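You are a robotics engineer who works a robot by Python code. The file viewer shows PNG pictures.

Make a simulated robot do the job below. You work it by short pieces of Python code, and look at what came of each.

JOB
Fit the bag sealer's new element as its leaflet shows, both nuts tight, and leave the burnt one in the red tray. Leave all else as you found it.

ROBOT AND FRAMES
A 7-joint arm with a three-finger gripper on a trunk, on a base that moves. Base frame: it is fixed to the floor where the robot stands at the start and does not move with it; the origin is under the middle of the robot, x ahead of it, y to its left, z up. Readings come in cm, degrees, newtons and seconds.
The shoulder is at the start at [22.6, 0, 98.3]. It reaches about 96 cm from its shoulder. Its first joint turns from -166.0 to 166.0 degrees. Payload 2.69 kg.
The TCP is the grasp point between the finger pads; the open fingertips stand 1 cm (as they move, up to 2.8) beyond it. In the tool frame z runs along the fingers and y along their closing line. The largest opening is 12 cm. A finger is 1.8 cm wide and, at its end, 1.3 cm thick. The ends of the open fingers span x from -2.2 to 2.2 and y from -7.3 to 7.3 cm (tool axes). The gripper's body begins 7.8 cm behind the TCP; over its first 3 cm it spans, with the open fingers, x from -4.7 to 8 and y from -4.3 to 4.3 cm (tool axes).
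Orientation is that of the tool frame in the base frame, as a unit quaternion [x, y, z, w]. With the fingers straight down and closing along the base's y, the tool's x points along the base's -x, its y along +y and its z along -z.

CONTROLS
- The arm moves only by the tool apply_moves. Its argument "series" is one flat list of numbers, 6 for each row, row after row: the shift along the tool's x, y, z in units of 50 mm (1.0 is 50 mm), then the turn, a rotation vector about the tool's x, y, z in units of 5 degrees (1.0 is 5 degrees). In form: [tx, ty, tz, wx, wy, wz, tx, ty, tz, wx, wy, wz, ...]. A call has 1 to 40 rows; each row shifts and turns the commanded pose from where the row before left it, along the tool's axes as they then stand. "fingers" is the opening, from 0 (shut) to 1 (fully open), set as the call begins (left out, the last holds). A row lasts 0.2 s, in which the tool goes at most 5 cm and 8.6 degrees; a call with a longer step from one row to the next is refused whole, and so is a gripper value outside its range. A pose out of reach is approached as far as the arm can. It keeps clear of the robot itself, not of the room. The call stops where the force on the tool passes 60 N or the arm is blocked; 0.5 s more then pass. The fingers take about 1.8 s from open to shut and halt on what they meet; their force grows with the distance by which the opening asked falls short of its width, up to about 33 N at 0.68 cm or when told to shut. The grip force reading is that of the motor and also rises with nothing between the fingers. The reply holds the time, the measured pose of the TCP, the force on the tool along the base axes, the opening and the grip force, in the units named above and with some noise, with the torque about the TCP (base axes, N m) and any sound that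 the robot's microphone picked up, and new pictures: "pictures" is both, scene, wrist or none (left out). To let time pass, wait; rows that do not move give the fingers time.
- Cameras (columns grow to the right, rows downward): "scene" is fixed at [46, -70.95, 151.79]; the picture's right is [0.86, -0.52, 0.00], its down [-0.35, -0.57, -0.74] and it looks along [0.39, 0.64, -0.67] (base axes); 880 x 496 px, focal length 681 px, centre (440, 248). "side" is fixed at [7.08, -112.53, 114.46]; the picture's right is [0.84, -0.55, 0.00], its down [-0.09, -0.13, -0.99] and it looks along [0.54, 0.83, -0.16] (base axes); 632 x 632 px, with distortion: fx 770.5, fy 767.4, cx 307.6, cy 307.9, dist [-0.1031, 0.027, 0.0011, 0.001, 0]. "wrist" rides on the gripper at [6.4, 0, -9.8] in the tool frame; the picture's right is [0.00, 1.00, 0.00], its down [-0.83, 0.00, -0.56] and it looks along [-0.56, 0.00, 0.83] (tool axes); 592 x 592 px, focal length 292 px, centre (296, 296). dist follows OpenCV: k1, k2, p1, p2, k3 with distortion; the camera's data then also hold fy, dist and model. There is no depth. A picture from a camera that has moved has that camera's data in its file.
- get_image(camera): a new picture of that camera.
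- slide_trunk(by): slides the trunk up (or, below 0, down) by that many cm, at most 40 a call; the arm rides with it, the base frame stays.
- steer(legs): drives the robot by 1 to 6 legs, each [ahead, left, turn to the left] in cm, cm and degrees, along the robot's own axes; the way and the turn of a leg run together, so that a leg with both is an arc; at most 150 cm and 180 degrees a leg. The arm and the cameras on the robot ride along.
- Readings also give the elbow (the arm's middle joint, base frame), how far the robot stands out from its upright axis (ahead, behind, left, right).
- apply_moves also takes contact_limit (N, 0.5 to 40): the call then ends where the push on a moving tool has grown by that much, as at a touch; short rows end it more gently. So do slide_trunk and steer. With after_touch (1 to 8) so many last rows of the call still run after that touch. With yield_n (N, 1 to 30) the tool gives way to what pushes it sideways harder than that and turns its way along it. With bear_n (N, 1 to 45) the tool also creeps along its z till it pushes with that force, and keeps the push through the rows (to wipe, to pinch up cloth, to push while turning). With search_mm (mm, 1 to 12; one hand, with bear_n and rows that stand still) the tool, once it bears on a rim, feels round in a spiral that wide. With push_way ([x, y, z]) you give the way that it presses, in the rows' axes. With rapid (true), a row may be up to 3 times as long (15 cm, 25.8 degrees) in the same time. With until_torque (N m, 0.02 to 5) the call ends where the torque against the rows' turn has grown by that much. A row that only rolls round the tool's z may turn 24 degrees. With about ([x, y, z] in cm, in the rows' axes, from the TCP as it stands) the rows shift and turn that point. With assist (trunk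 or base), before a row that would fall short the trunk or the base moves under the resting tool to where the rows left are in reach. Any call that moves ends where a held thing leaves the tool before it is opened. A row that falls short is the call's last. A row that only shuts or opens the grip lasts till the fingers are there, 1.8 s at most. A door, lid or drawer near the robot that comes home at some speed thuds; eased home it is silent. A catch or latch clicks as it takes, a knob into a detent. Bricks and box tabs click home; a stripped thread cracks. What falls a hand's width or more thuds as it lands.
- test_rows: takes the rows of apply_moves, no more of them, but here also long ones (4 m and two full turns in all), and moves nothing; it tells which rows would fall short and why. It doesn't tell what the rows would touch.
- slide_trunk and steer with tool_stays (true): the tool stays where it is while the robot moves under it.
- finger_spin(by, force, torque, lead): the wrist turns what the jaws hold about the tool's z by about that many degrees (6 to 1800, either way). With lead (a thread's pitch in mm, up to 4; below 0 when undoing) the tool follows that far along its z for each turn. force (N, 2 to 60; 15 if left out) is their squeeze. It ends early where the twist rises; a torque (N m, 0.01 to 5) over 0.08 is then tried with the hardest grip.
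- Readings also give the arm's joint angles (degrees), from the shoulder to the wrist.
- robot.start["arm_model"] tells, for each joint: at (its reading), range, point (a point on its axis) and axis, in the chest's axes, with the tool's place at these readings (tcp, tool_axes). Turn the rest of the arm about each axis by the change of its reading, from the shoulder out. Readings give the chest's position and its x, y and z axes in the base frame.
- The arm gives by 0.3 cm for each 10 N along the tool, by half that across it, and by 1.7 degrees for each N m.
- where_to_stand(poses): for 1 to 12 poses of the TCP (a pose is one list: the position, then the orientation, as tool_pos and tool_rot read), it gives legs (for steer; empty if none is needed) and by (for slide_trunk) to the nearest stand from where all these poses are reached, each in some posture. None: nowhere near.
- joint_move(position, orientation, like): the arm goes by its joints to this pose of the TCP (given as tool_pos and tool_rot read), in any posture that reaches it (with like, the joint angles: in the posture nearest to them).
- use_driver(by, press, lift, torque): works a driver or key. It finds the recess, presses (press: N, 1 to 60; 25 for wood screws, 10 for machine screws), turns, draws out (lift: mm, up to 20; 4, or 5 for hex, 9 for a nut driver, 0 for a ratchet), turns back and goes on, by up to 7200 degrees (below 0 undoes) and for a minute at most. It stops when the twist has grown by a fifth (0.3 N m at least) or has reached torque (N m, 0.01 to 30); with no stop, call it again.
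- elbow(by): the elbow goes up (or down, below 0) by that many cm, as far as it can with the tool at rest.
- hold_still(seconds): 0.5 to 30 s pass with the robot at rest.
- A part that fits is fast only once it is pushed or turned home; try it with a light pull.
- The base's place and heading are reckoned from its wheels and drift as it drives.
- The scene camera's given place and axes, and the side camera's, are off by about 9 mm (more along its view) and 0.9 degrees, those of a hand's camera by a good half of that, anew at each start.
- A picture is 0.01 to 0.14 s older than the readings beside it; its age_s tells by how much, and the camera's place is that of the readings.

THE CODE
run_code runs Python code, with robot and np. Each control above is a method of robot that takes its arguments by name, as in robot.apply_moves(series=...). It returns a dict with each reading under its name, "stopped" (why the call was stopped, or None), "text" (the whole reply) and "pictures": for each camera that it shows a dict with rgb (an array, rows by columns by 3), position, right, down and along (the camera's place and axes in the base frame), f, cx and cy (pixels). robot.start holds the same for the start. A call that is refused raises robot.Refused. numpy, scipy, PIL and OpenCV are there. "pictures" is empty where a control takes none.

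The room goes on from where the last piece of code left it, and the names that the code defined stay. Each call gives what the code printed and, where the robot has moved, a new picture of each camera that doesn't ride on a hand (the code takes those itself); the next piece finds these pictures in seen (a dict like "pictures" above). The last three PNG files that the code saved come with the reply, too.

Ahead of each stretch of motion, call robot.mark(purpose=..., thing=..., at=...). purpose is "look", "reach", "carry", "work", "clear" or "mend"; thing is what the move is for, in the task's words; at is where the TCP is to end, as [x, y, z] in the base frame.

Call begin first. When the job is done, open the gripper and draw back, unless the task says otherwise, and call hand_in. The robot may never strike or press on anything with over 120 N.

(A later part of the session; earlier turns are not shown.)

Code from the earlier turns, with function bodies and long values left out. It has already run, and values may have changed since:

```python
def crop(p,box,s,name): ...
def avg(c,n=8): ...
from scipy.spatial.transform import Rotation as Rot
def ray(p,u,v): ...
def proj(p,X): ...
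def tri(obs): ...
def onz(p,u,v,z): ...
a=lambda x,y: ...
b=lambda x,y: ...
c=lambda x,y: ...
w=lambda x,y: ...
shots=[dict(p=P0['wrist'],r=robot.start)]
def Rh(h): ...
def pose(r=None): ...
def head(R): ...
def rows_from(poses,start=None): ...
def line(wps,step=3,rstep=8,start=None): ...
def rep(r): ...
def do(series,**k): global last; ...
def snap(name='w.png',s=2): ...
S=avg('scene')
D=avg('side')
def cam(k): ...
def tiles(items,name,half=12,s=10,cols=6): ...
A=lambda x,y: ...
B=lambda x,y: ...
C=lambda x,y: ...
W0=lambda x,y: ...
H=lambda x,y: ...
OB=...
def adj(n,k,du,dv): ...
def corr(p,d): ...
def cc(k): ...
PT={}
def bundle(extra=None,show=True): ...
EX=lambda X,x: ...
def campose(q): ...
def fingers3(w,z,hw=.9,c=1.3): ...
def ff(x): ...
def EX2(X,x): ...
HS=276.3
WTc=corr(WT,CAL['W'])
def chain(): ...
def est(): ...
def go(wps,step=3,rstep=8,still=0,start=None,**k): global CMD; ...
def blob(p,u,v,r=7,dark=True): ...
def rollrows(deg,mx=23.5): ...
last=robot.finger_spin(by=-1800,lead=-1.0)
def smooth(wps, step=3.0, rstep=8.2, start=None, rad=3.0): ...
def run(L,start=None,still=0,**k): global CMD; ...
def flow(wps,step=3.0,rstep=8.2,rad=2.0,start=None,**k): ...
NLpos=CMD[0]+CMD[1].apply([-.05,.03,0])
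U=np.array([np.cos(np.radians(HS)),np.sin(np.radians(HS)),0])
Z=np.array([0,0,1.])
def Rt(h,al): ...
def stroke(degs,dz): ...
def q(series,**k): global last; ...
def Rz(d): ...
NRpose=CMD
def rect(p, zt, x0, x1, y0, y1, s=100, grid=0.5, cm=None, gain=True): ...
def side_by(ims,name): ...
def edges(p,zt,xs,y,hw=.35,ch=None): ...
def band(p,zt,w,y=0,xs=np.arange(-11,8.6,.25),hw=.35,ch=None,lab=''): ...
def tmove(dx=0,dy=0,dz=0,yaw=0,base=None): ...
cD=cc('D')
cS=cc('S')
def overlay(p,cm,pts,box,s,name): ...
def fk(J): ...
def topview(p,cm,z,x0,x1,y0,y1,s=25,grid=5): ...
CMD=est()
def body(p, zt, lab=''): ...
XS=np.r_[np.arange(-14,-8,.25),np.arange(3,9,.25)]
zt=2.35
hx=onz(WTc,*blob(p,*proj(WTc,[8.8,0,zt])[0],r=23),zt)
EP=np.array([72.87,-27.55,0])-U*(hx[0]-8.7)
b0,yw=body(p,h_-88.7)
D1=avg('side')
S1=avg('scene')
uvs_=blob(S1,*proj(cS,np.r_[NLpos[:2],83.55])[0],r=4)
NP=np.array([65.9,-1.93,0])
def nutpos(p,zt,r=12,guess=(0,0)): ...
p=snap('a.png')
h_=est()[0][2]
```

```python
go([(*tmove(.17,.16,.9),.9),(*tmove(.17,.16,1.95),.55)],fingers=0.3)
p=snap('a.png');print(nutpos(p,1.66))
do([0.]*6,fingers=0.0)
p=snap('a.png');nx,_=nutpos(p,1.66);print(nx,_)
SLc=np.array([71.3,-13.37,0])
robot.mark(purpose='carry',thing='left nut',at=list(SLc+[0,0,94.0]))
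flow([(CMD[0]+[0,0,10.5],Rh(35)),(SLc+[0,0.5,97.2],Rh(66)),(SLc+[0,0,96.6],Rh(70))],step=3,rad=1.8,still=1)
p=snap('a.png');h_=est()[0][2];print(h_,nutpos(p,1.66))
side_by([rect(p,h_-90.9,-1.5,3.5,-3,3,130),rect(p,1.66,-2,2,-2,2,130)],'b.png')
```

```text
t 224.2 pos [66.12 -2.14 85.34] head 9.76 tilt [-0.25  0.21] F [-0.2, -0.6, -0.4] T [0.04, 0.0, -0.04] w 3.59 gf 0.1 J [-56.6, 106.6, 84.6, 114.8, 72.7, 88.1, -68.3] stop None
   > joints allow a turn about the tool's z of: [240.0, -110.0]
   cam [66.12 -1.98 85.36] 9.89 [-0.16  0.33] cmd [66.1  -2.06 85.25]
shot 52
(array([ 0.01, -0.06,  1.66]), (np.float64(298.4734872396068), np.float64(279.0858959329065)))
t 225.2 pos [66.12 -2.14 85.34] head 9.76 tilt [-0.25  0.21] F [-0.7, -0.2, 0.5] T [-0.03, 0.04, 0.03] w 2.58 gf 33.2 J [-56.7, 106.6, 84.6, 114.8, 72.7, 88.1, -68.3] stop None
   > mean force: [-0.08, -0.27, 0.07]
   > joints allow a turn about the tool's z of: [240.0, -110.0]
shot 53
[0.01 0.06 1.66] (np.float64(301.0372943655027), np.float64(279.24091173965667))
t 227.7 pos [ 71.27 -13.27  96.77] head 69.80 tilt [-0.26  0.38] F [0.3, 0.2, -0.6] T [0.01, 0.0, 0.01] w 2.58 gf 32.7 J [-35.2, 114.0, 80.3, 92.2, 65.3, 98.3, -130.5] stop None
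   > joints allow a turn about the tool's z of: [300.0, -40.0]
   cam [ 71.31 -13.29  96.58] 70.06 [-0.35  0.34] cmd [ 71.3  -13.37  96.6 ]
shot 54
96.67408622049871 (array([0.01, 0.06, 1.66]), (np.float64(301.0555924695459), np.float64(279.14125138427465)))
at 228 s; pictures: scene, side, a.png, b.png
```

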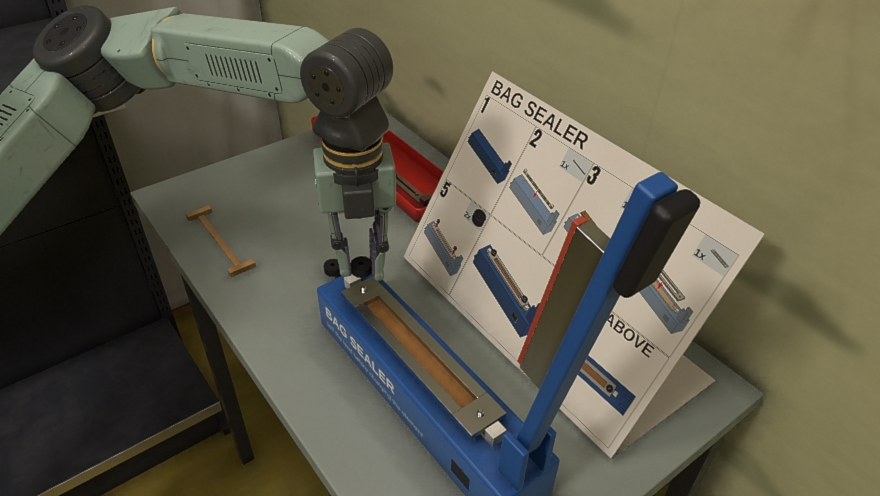

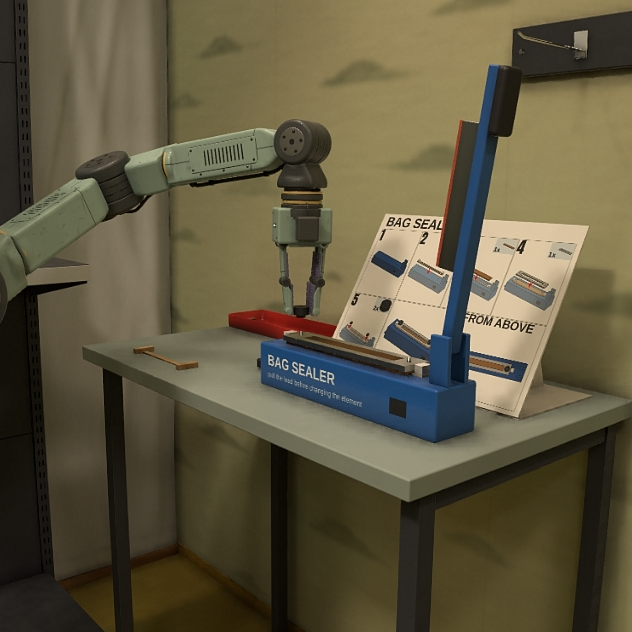

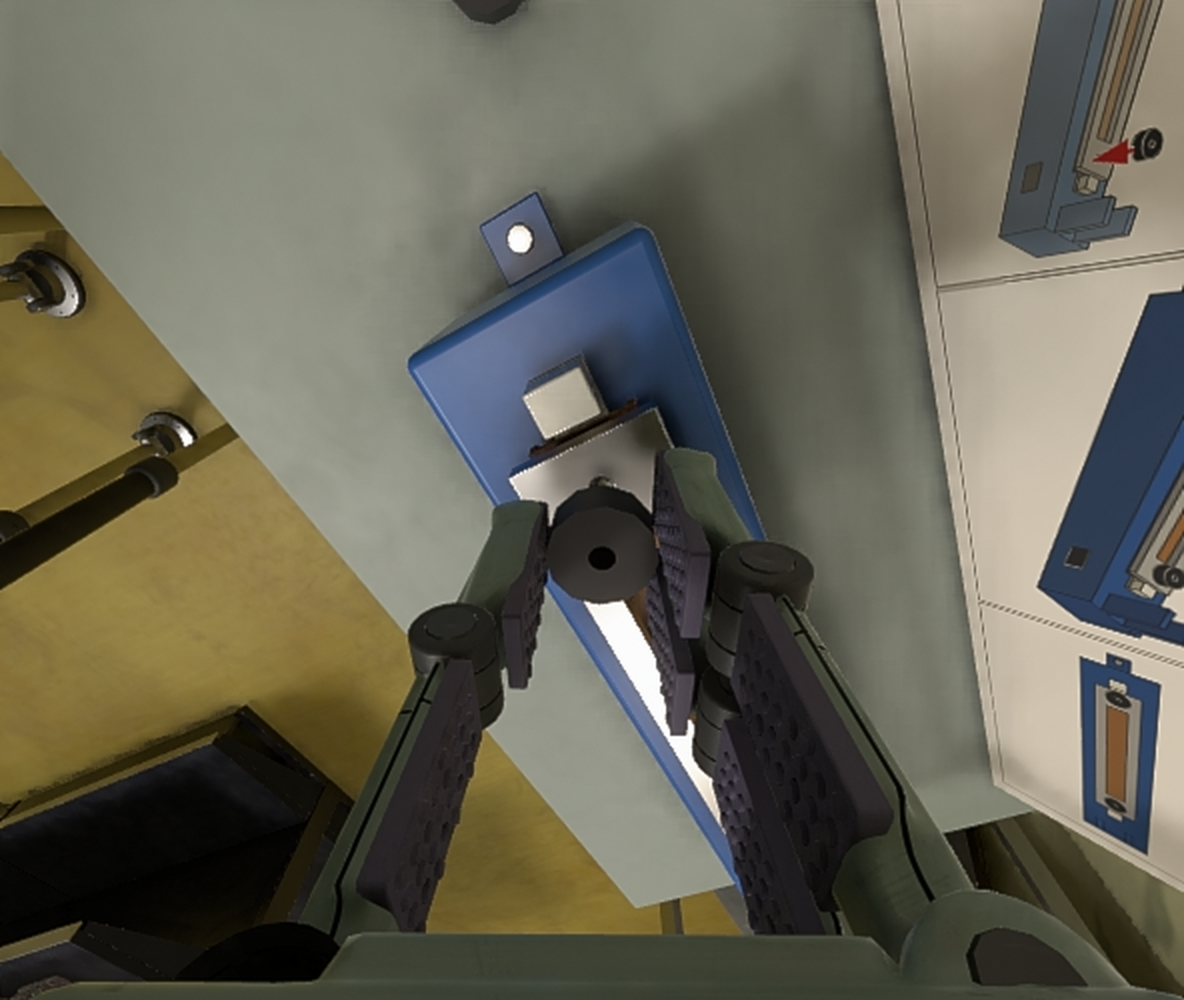

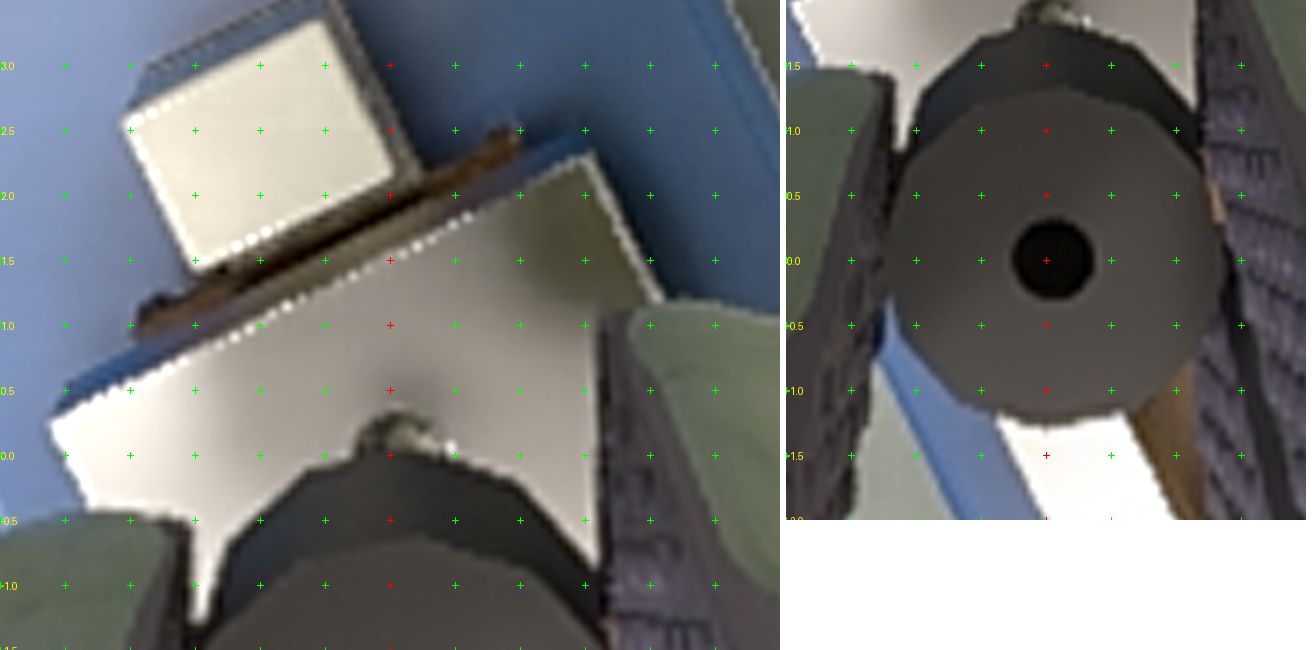

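```python
def nutSD(key,dzg):
    S1=avg('scene');D1=avg('side');X0=PT[key]
    s0=np.array(blob(S,*OB[key]['S'],5));d0=np.array(OB[key]['D'])
    sg=s0+proj(cS,X0+[0,0,dzg])[0]-proj(cS,X0)[0];dg=d0+proj(cD,X0+[0,0,dzg])[0]-proj(cD,X0)[0]
    s1=np.array(blob(S1,*sg,5));print('scene px off',s1-sg)
    Xs=onz(cS,*(s1-s0+proj(cS,X0)[0]),X0[2]+dzg);print('offset at that height',Xs-X0)
    tiles([('ref',D,d0[0],d0[1]+6),('now',D1,dg[0],dg[1]+6),('ref',S,*s0),('now',S1,*sg)],'c.png',half=18,s=14,cols=2)
nutSD('nutL',h_-1.66-91.97)
e=est();tp=e[0]+e[1].apply([-.22,.05,2.05]);Rn=Rh(70)
tp=tp+e[1].apply([0,0,3.3])-Rn.apply([0,0,3.3])
go([(tp+[0,0,.9],Rn,1.2),(tp,Rn,.45)],start=e,still=1)
p=snap('a.png');h_=est()[0][2];print(h_,nutpos(p,1.66))
side_by([rect(p,h_-90.3,-1.5,3.5,-3.2,3,180)],'b.png')
nutSD('nutL',h_-1.66-91.97)
```

```text
scene px off [-1.28 -0.69]
offset at that height [-0.08  0.19  3.04]
t 229.0 pos [ 71.22 -13.51  94.45] head 69.64 tilt [0.09 0.07] F [0.5, 0.2, -1.1] T [0.03, -0.01, -0.03] w 2.58 gf 32.6 J [-35.6, 112.7, 81.6, 94.6, 66.7, 95.9, -131.5] stop None
   > joints allow a turn about the tool's z of: [310.0, -40.0]
   cam [ 71.31 -13.53  94.57] 69.91 [0.26 0.03] cmd [ 71.23 -13.47  94.62]
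shot 55
94.50851500673893 (array([0.01, 0.06, 1.66]), (np.float64(301.052783109405), np.float64(279.15067178502875)))
scene px off [-1.14  0.69]
offset at that height [-0.18 -0.04  0.88]
at 229 s; pictures: scene, side, a.png, b.png, c.png
```

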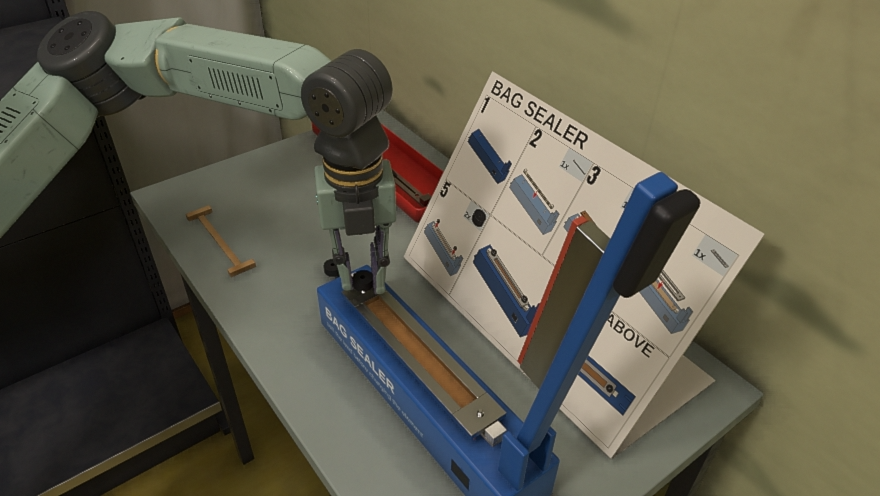

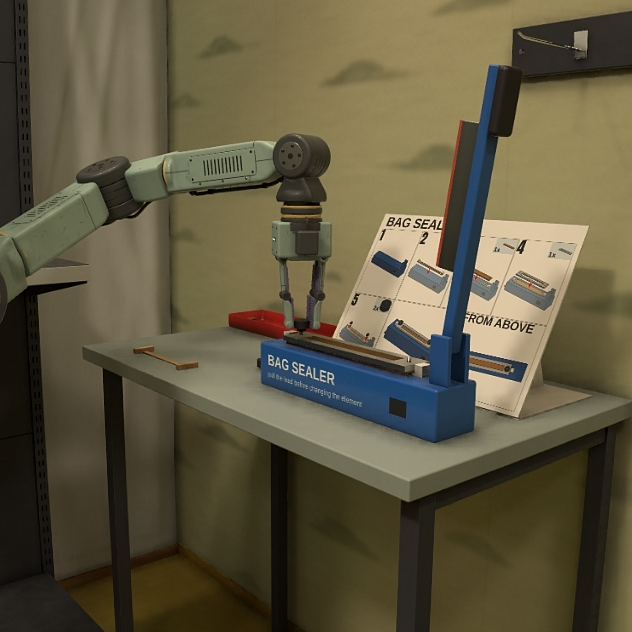

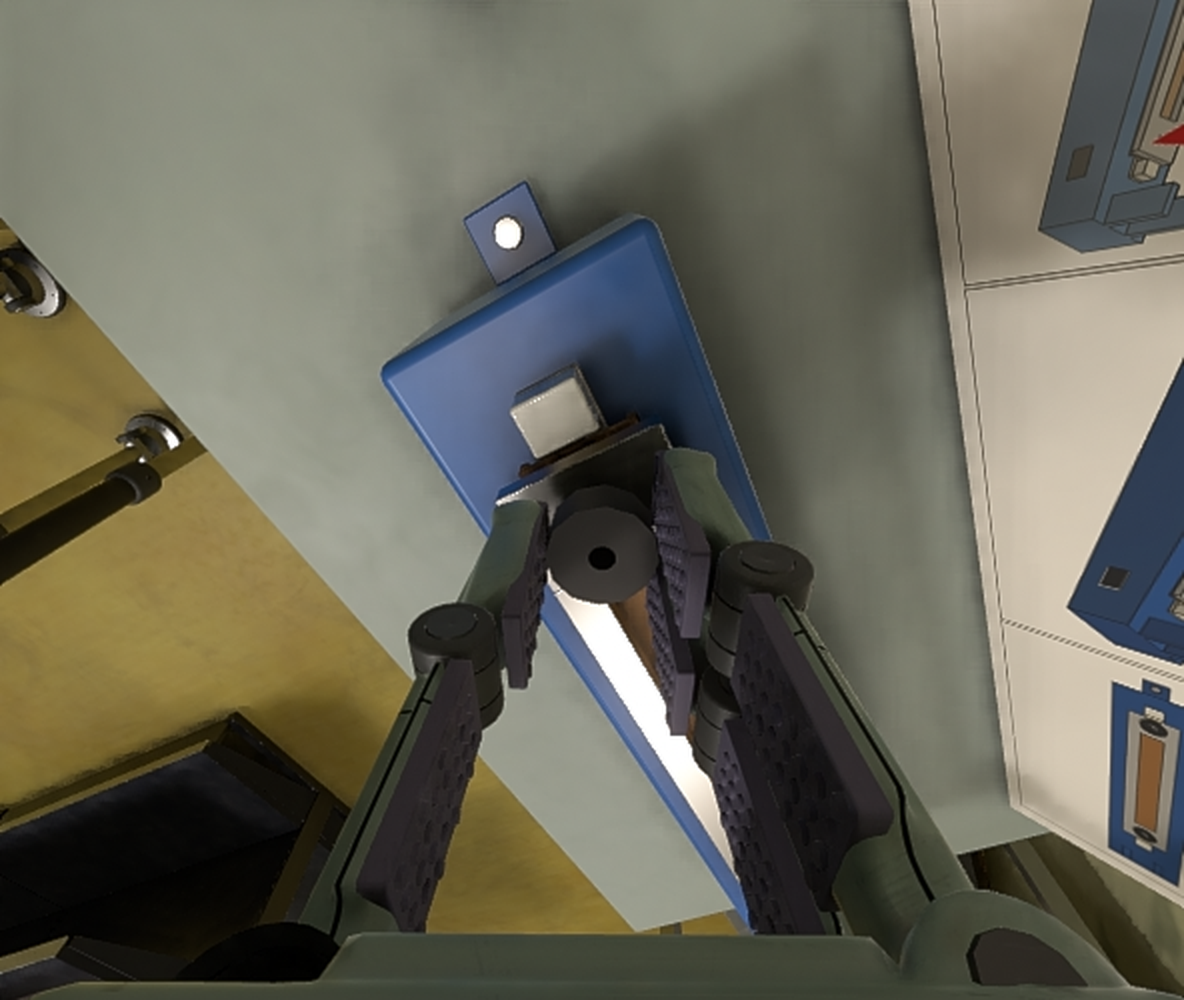

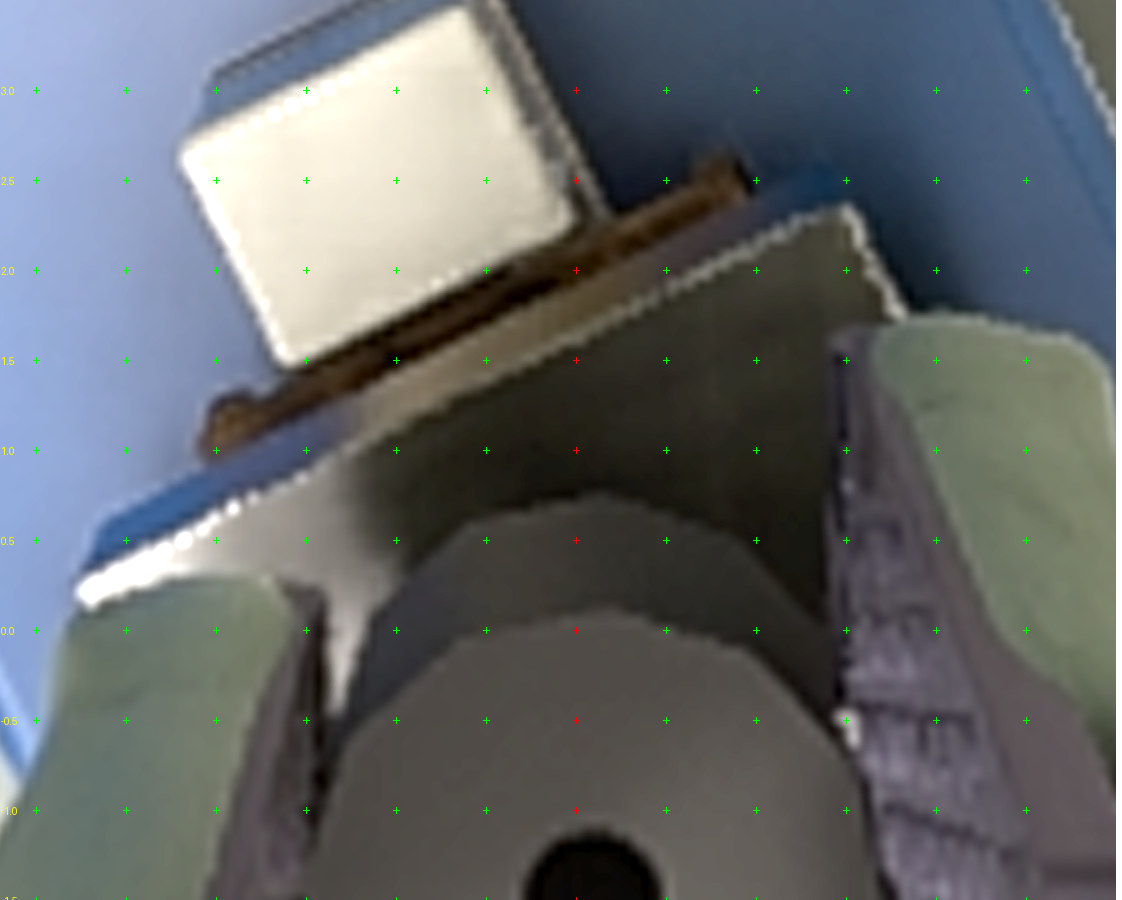

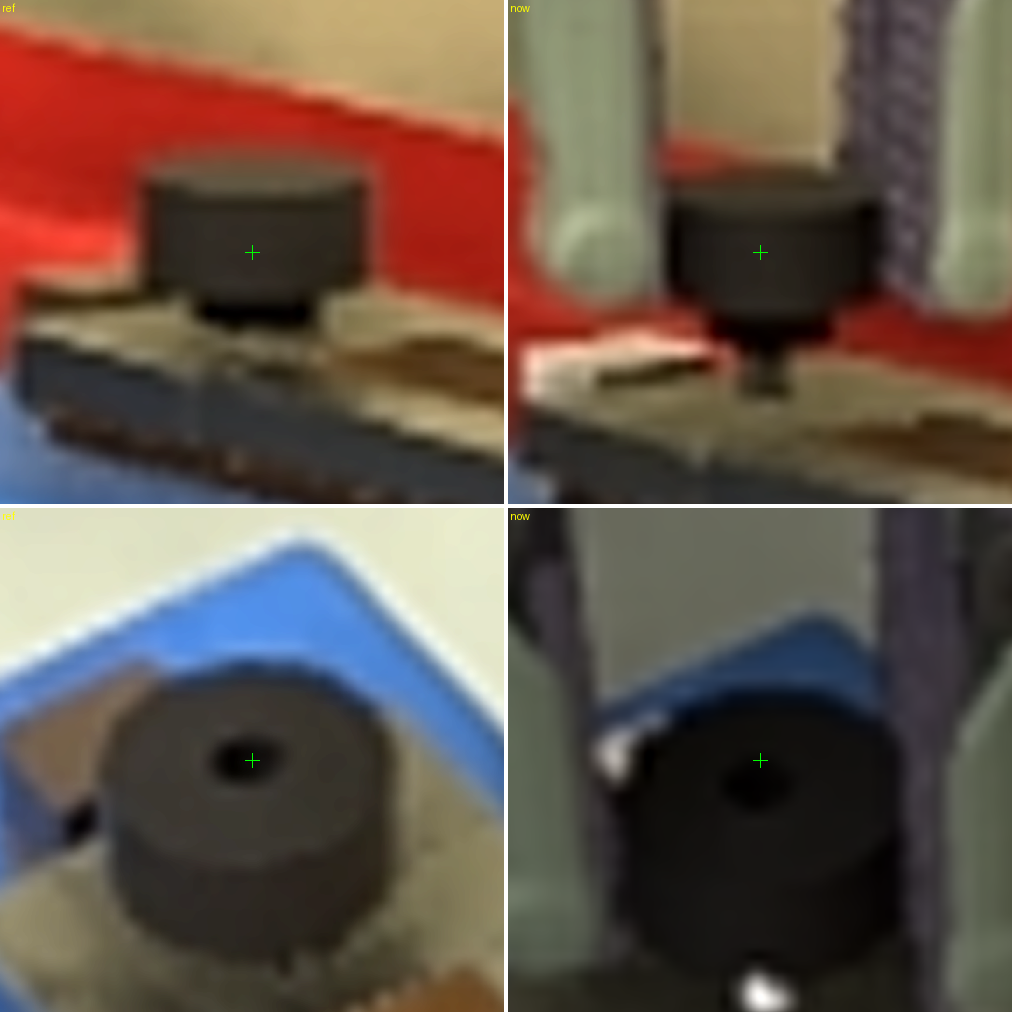

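```python
robot.mark(purpose='work',thing='left nut',at=[71.3,-13.4,93.7])
go([(*tmove(.03,-.03,.1),.15),(*tmove(.03,-.03,.6),.1)],contact_limit=3)
h_=est()[0][2];print(h_)
do(stroke([10]+[20]*13,.075)+[0.]*6,bear_n=4)
h_=est()[0][2];print(h_)
p=snap('a.png');print(nutpos(p,1.66))
nutSD('nutL',0.3)
```

```text
t 230.5 pos [ 71.11 -13.32  94.27] head 69.89 tilt [0.19 0.13] F [1.4, 2.9, 1.0] T [0.06, -0.02, 0.01] w 2.58 gf 32.6 J [-35.7, 112.6, 81.8, 94.9, 67.0, 95.7, -131.7] stop stopped in row 5: the force on the tool changed by as much as was asked; the commanded pose now lies on the row's line, as far along as the tool got
   > joints allow a turn about the tool's z of: [310.0, -40.0]
   > stopped in row 5: the force on the tool changed by as much as was asked; the commanded pose now lies on the row's line, as far along as the tool got
   cam [ 71.42 -13.45  94.23] 70.09 [0.26 0.14] cmd [ 71.27 -13.39  94.25]
94.24772939793786
t 233.8 pos [ 71.22 -13.46  94.13] head 160.30 tilt [ 0.51 -0.44] F [3.6, 0.8, 2.0] T [0.01, 0.08, 0.02] w 2.58 gf 33.1 J [-31.3, 95.6, 66.8, 95.3, 82.0, 111.9, 133.0] stop None
   > joints allow a turn about the tool's z of: [40.0, -310.0]
94.14519033060583
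shot 56
(array([0.03, 0.06, 1.66]), (np.float64(301.07753772481766), np.float64(278.7819756111142)))
scene px off [ 1.16 -6.02]
offset at that height [0.6  0.91 0.3 ]
at 234 s; pictures: scene, side, a.png, c.png
```

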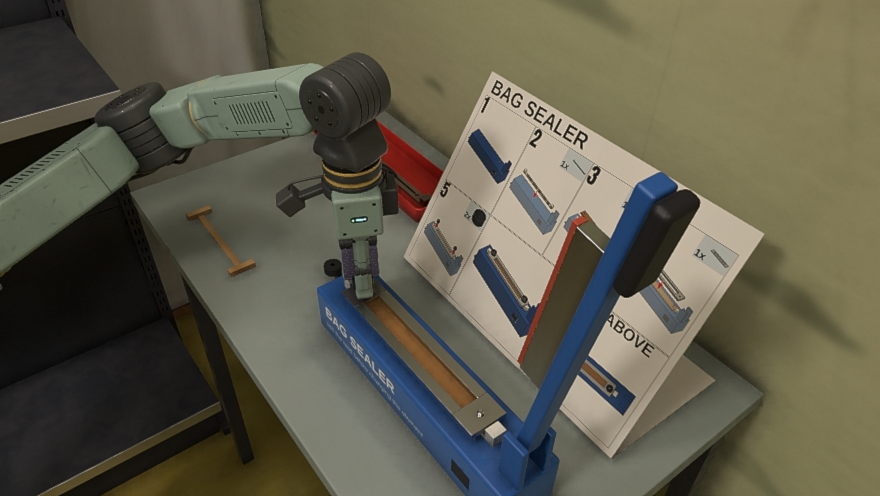

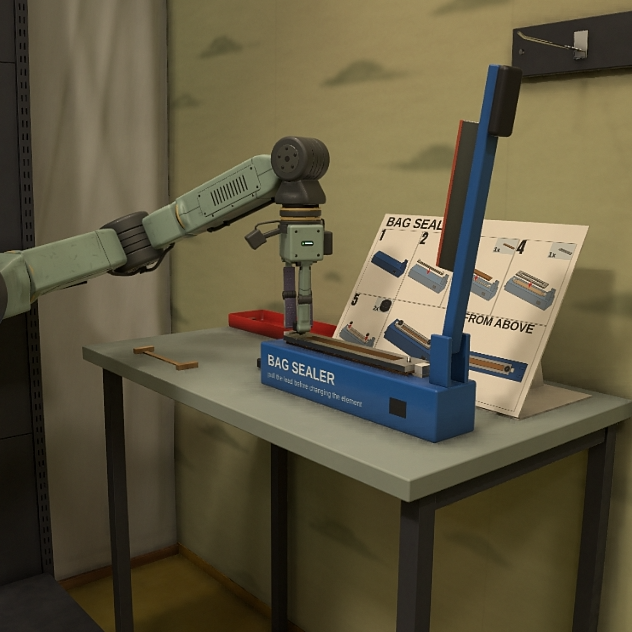

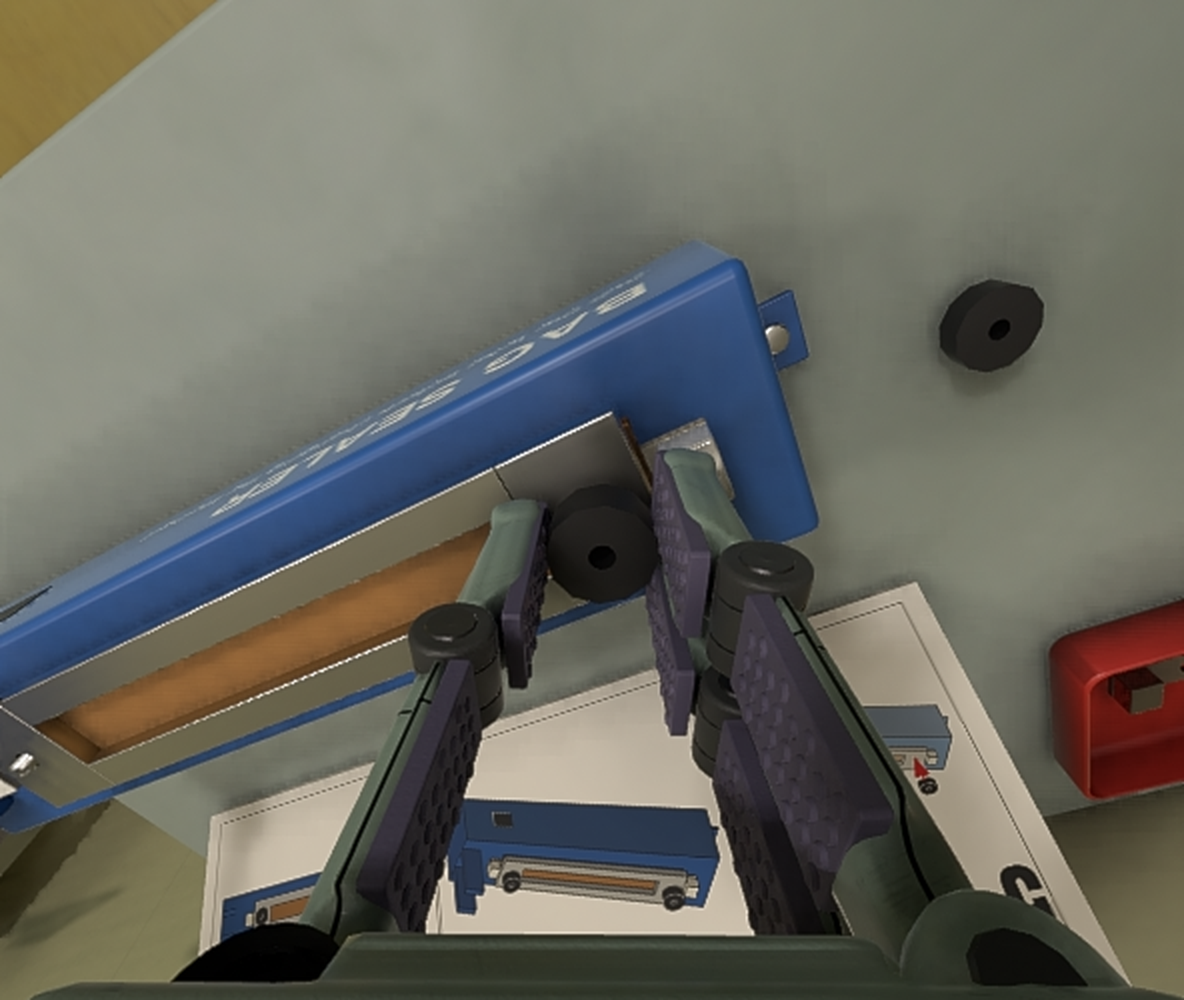

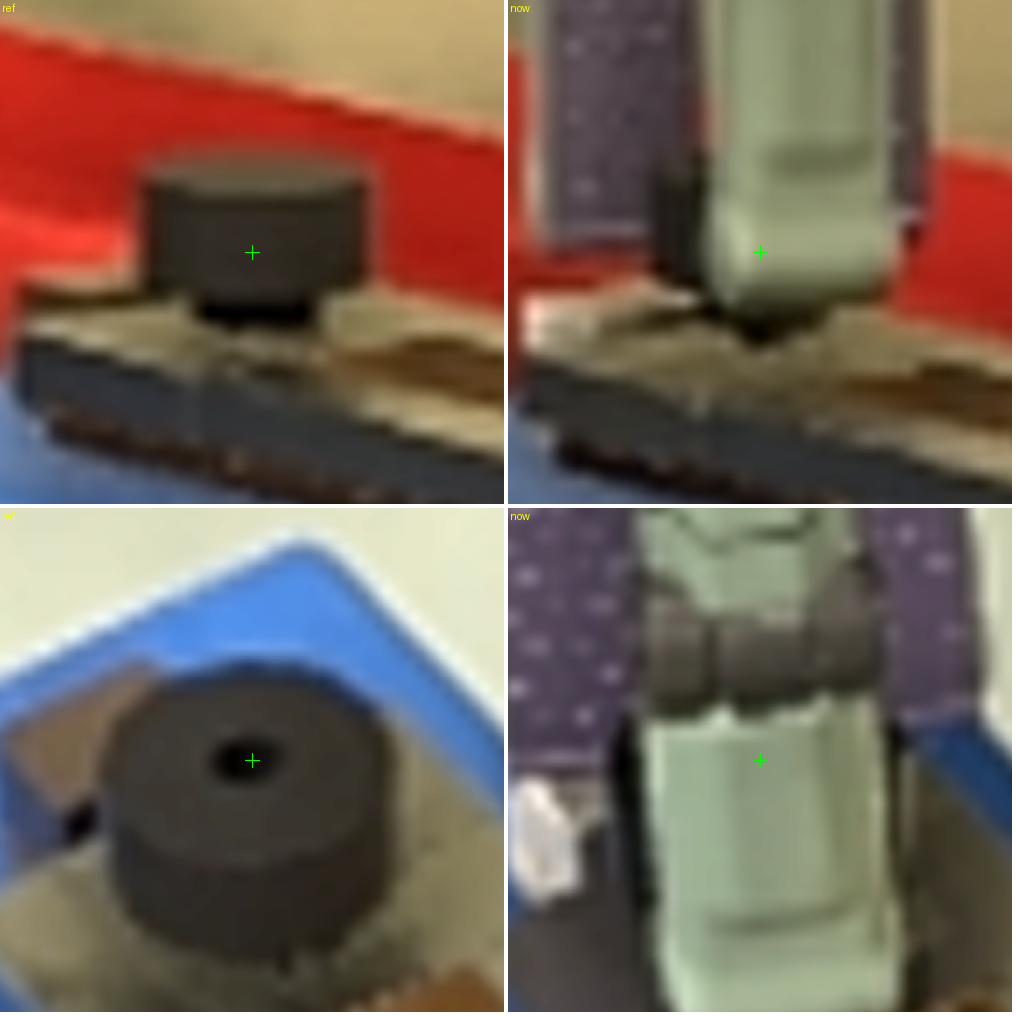

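```python
do([0.,0.,-.25/5,0.,0.,0.]+[0.]*12)
```

```text
t 234.4 pos [ 71.22 -13.47  94.13] head 160.08 tilt [ 0.41 -0.3 ] F [0.6, 1.6, -1.7] T [0.02, -0.04, 0.05] w 2.58 gf 33.1 J [-31.7, 96.9, 68.0, 95.3, 80.8, 110.6, 133.3] stop None
   > mean force: [1.46, 2.13, -1.61]
   > joints allow a turn about the tool's z of: [40.0, -310.0]
at 234 s; pictures: scene, side
```

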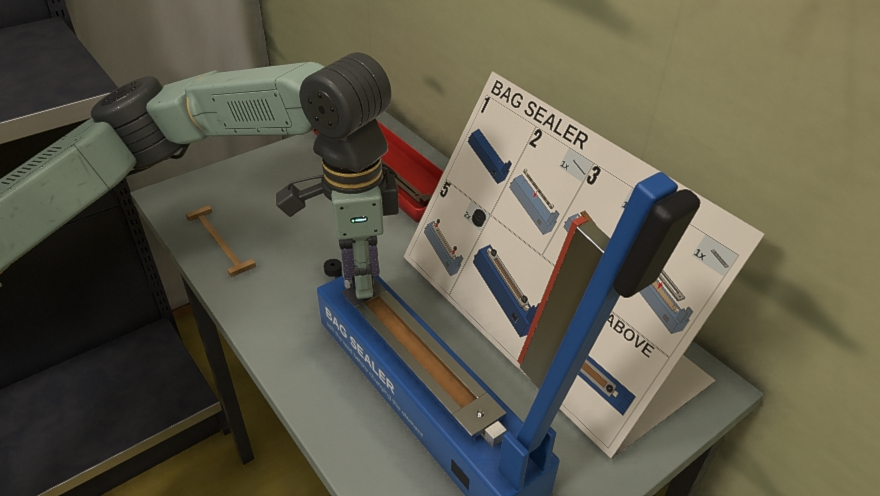

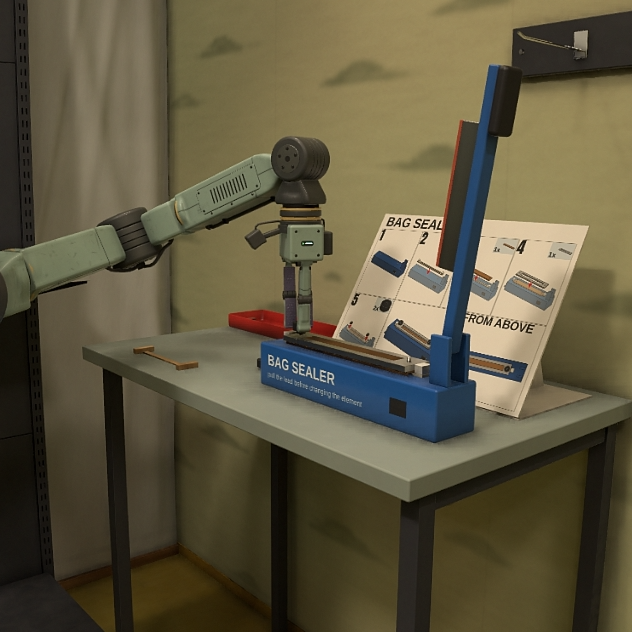

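```python
q([0.]*6,fingers=0.29)
e=est();T=(np.array([71.28,-13.4,93.95]),Rh(15))
mid=(e[0],e[1]*Rot.from_rotvec([0,0,np.radians(-208)]))
do(rollrows(-208)+rows_from([T],mid));CMD=T
p=snap('a.png');print(nutpos(p,1.66))
last=robot.finger_spin(by=1800,lead=1.0,torque=0.4);rep(last)
p=snap('a.png');print(nutpos(p,1.66));print(est()[0])
nutSD('nutL',0.0)
```

```text
t 237.5 pos [ 71.12 -13.45  93.78] head 14.93 tilt [0. 0.] F [0.5, -0.6, 0.0] T [0.0, -0.02, -0.01] w 3.47 gf 0.0 J [-36.1, 112.7, 82.3, 95.3, 66.6, 95.0, -76.7] stop None
   > joints allow a turn about the tool's z of: [250.0, -100.0]
shot 57
(array([0.1 , 0.11, 1.66]), (np.float64(302.2364911080711), np.float64(277.46738201094394)))
t 291.0 pos [ 71.21 -13.33  93.39] head 284.22 tilt [-0.27  0.21] F [0.0, 0.1, -0.1] T [0.0, 0.0, 0.03] w 3.97 gf 0.2 J [-35.3, 110.2, 81.1, 94.9, 68.8, 96.9, 13.3] stop the twist at the wrist rose to the torque asked for
   > mean force: [0.0, 0.13, 0.3]
   > fingers rolled: 1144.0
   > strokes: 10
   > stopped: the twist at the wrist rose to the torque asked for
shot 58
(array([-0.17,  0.05,  1.66]), (np.float64(300.9845160033759), np.float64(282.5389534506265)))
[ 71.32 -13.36  93.39]
scene px off [0.57 2.2 ]
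offset at that height [-0.11 -0.39  0.  ]
at 291 s; pictures: scene, side, a.png, c.png
```

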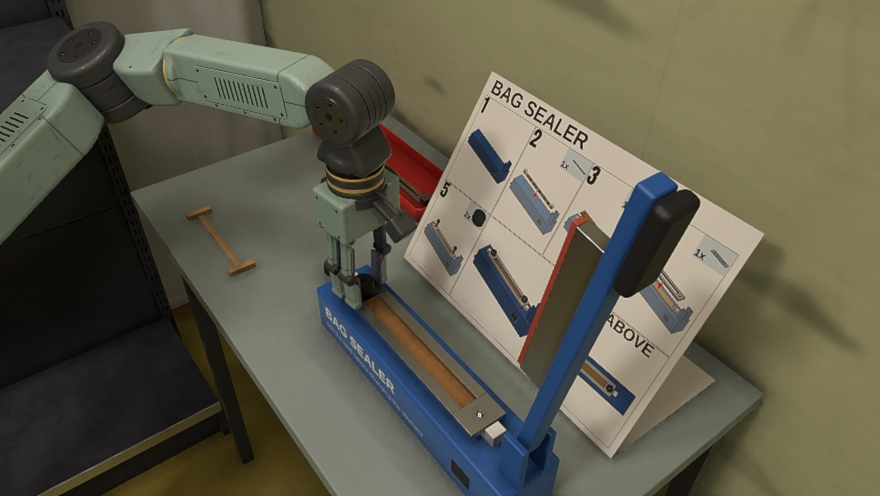

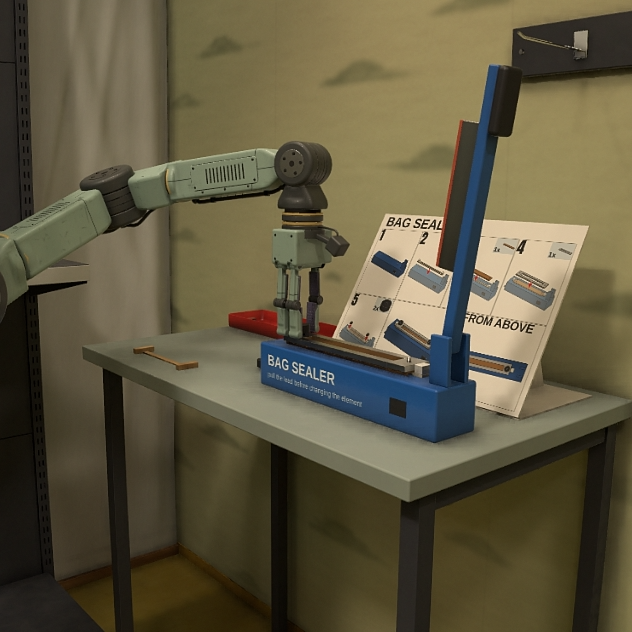

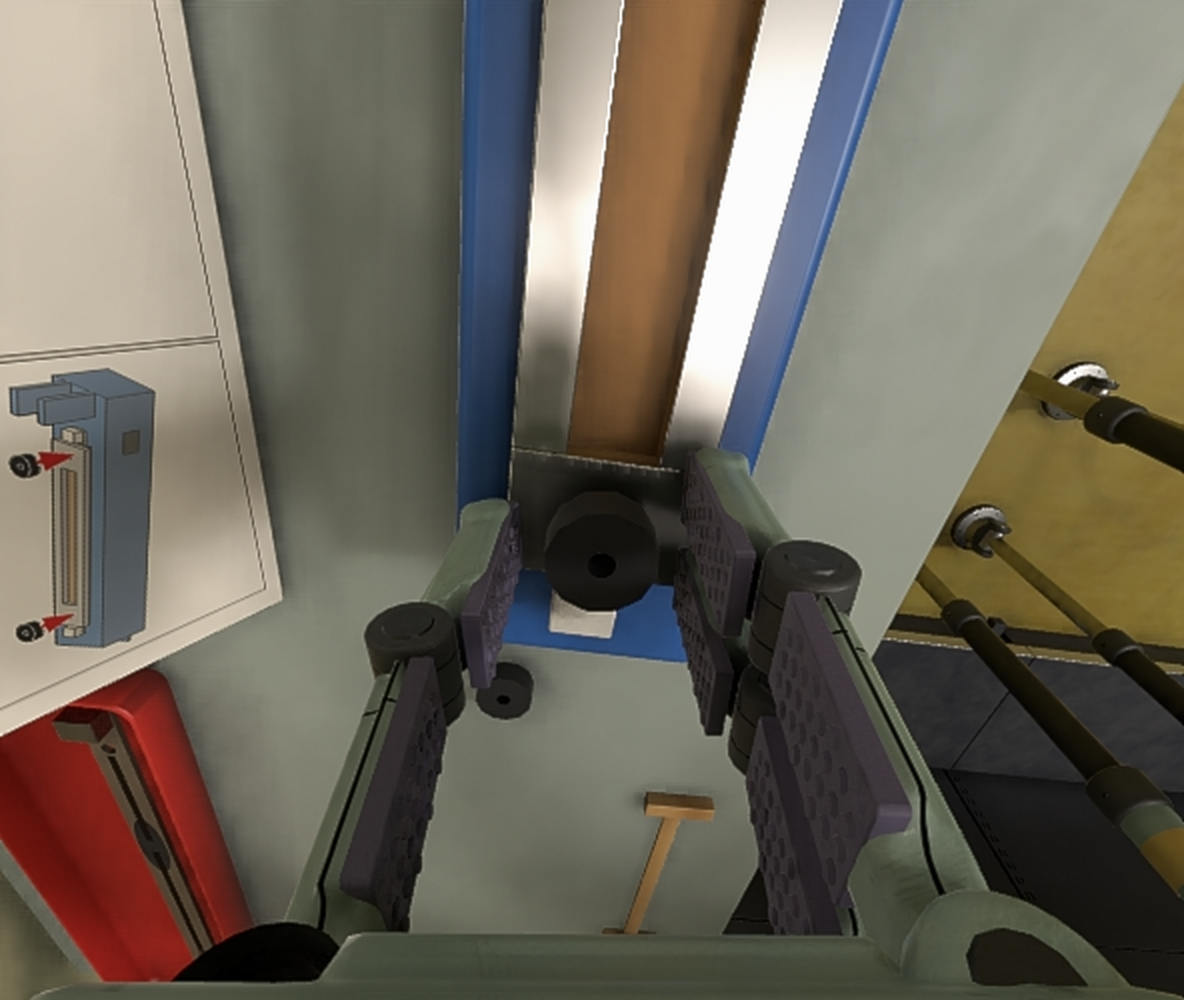

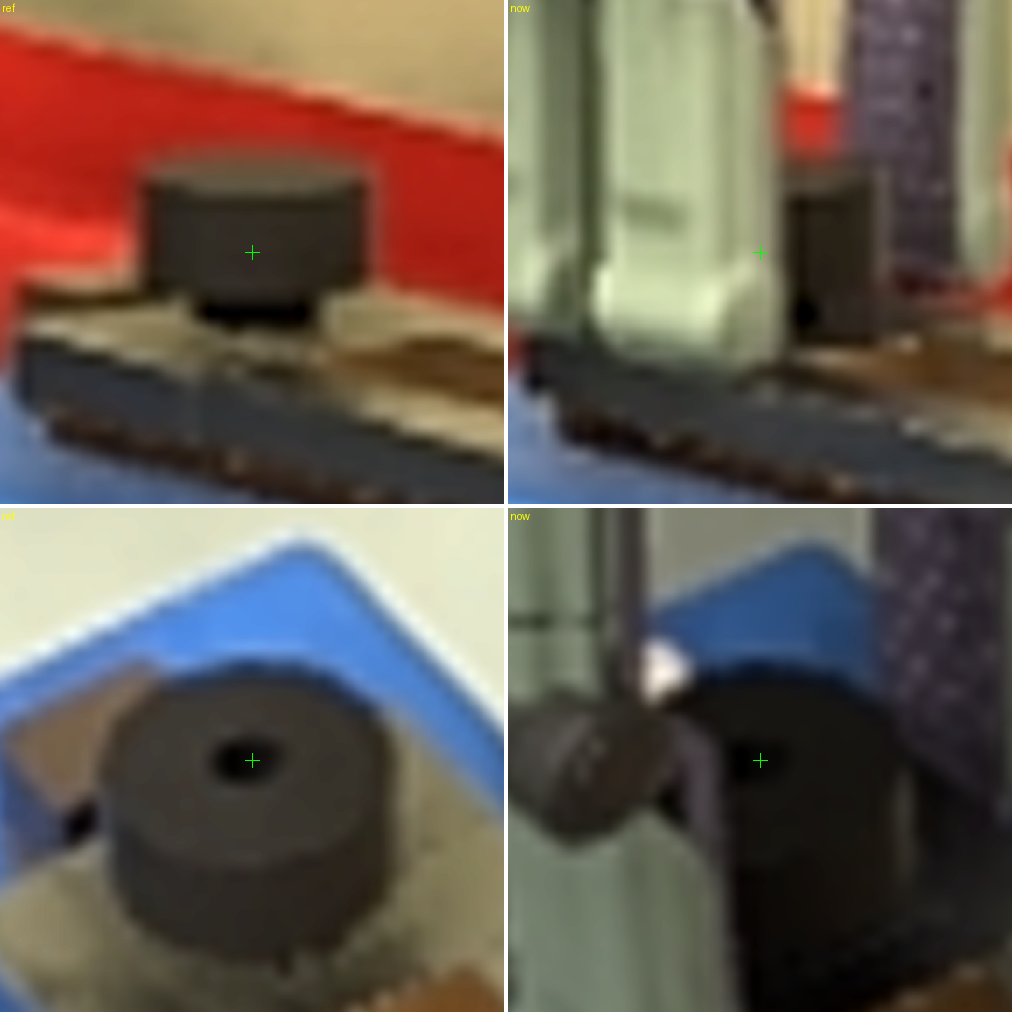

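```python
n2=onz(cc(51),*H(573,212.5),83.6);print(n2,NRpose[0]+NRpose[1].apply([0,0,1.6]))
RP=Rot.from_rotvec([0,np.radians(4),0])*Rh(0);print(RP.apply(Z))
N2=np.array([72.58,-0.1,83.0]);T2=N2-RP.apply(Z)*2.28
CMD=est()
robot.mark(purpose='reach',thing='right nut',at=list(T2))
flow([(CMD[0]+[0,0,3.6],CMD[1]),(T2+[0,-1,11],Rz(-18)*RP),(T2+[.1,0,6],Rz(-4)*RP),(T2+[.1,0,1.9],RP)],step=3.5,rad=1.6)
p=snap('a.png');e=est();h_=e[0][2];nx,b_=nutpos(p,h_-83.6,10);print(nx,'want',RP.inv().apply(N2+[0,0,.6]-CMD[0]))
```

```text
[72.55  0.02 83.6 ] [72.59 -0.07 83.53]
[-0.07  0.   -1.  ]
t 294.1 pos [72.8  -0.32 87.29] head 359.77 tilt [-4.12  0.12] F [0.4, 0.4, -0.7] T [-0.02, 0.01, -0.04] w 3.97 gf 0.0 J [-49.5, 109.5, 89.6, 96.2, 67.6, 91.3, -46.3] stop None
   > joints allow a turn about the tool's z of: [220.0, -130.0]
   cam [72.88 -0.41 87.26] 0.06 [-4.21  0.14] cmd [72.84 -0.1  87.17]
shot 59
[-0.12 -0.19  3.67] want [-0.01  0.    3.58]
at 294 s; pictures: scene, side, a.png
```

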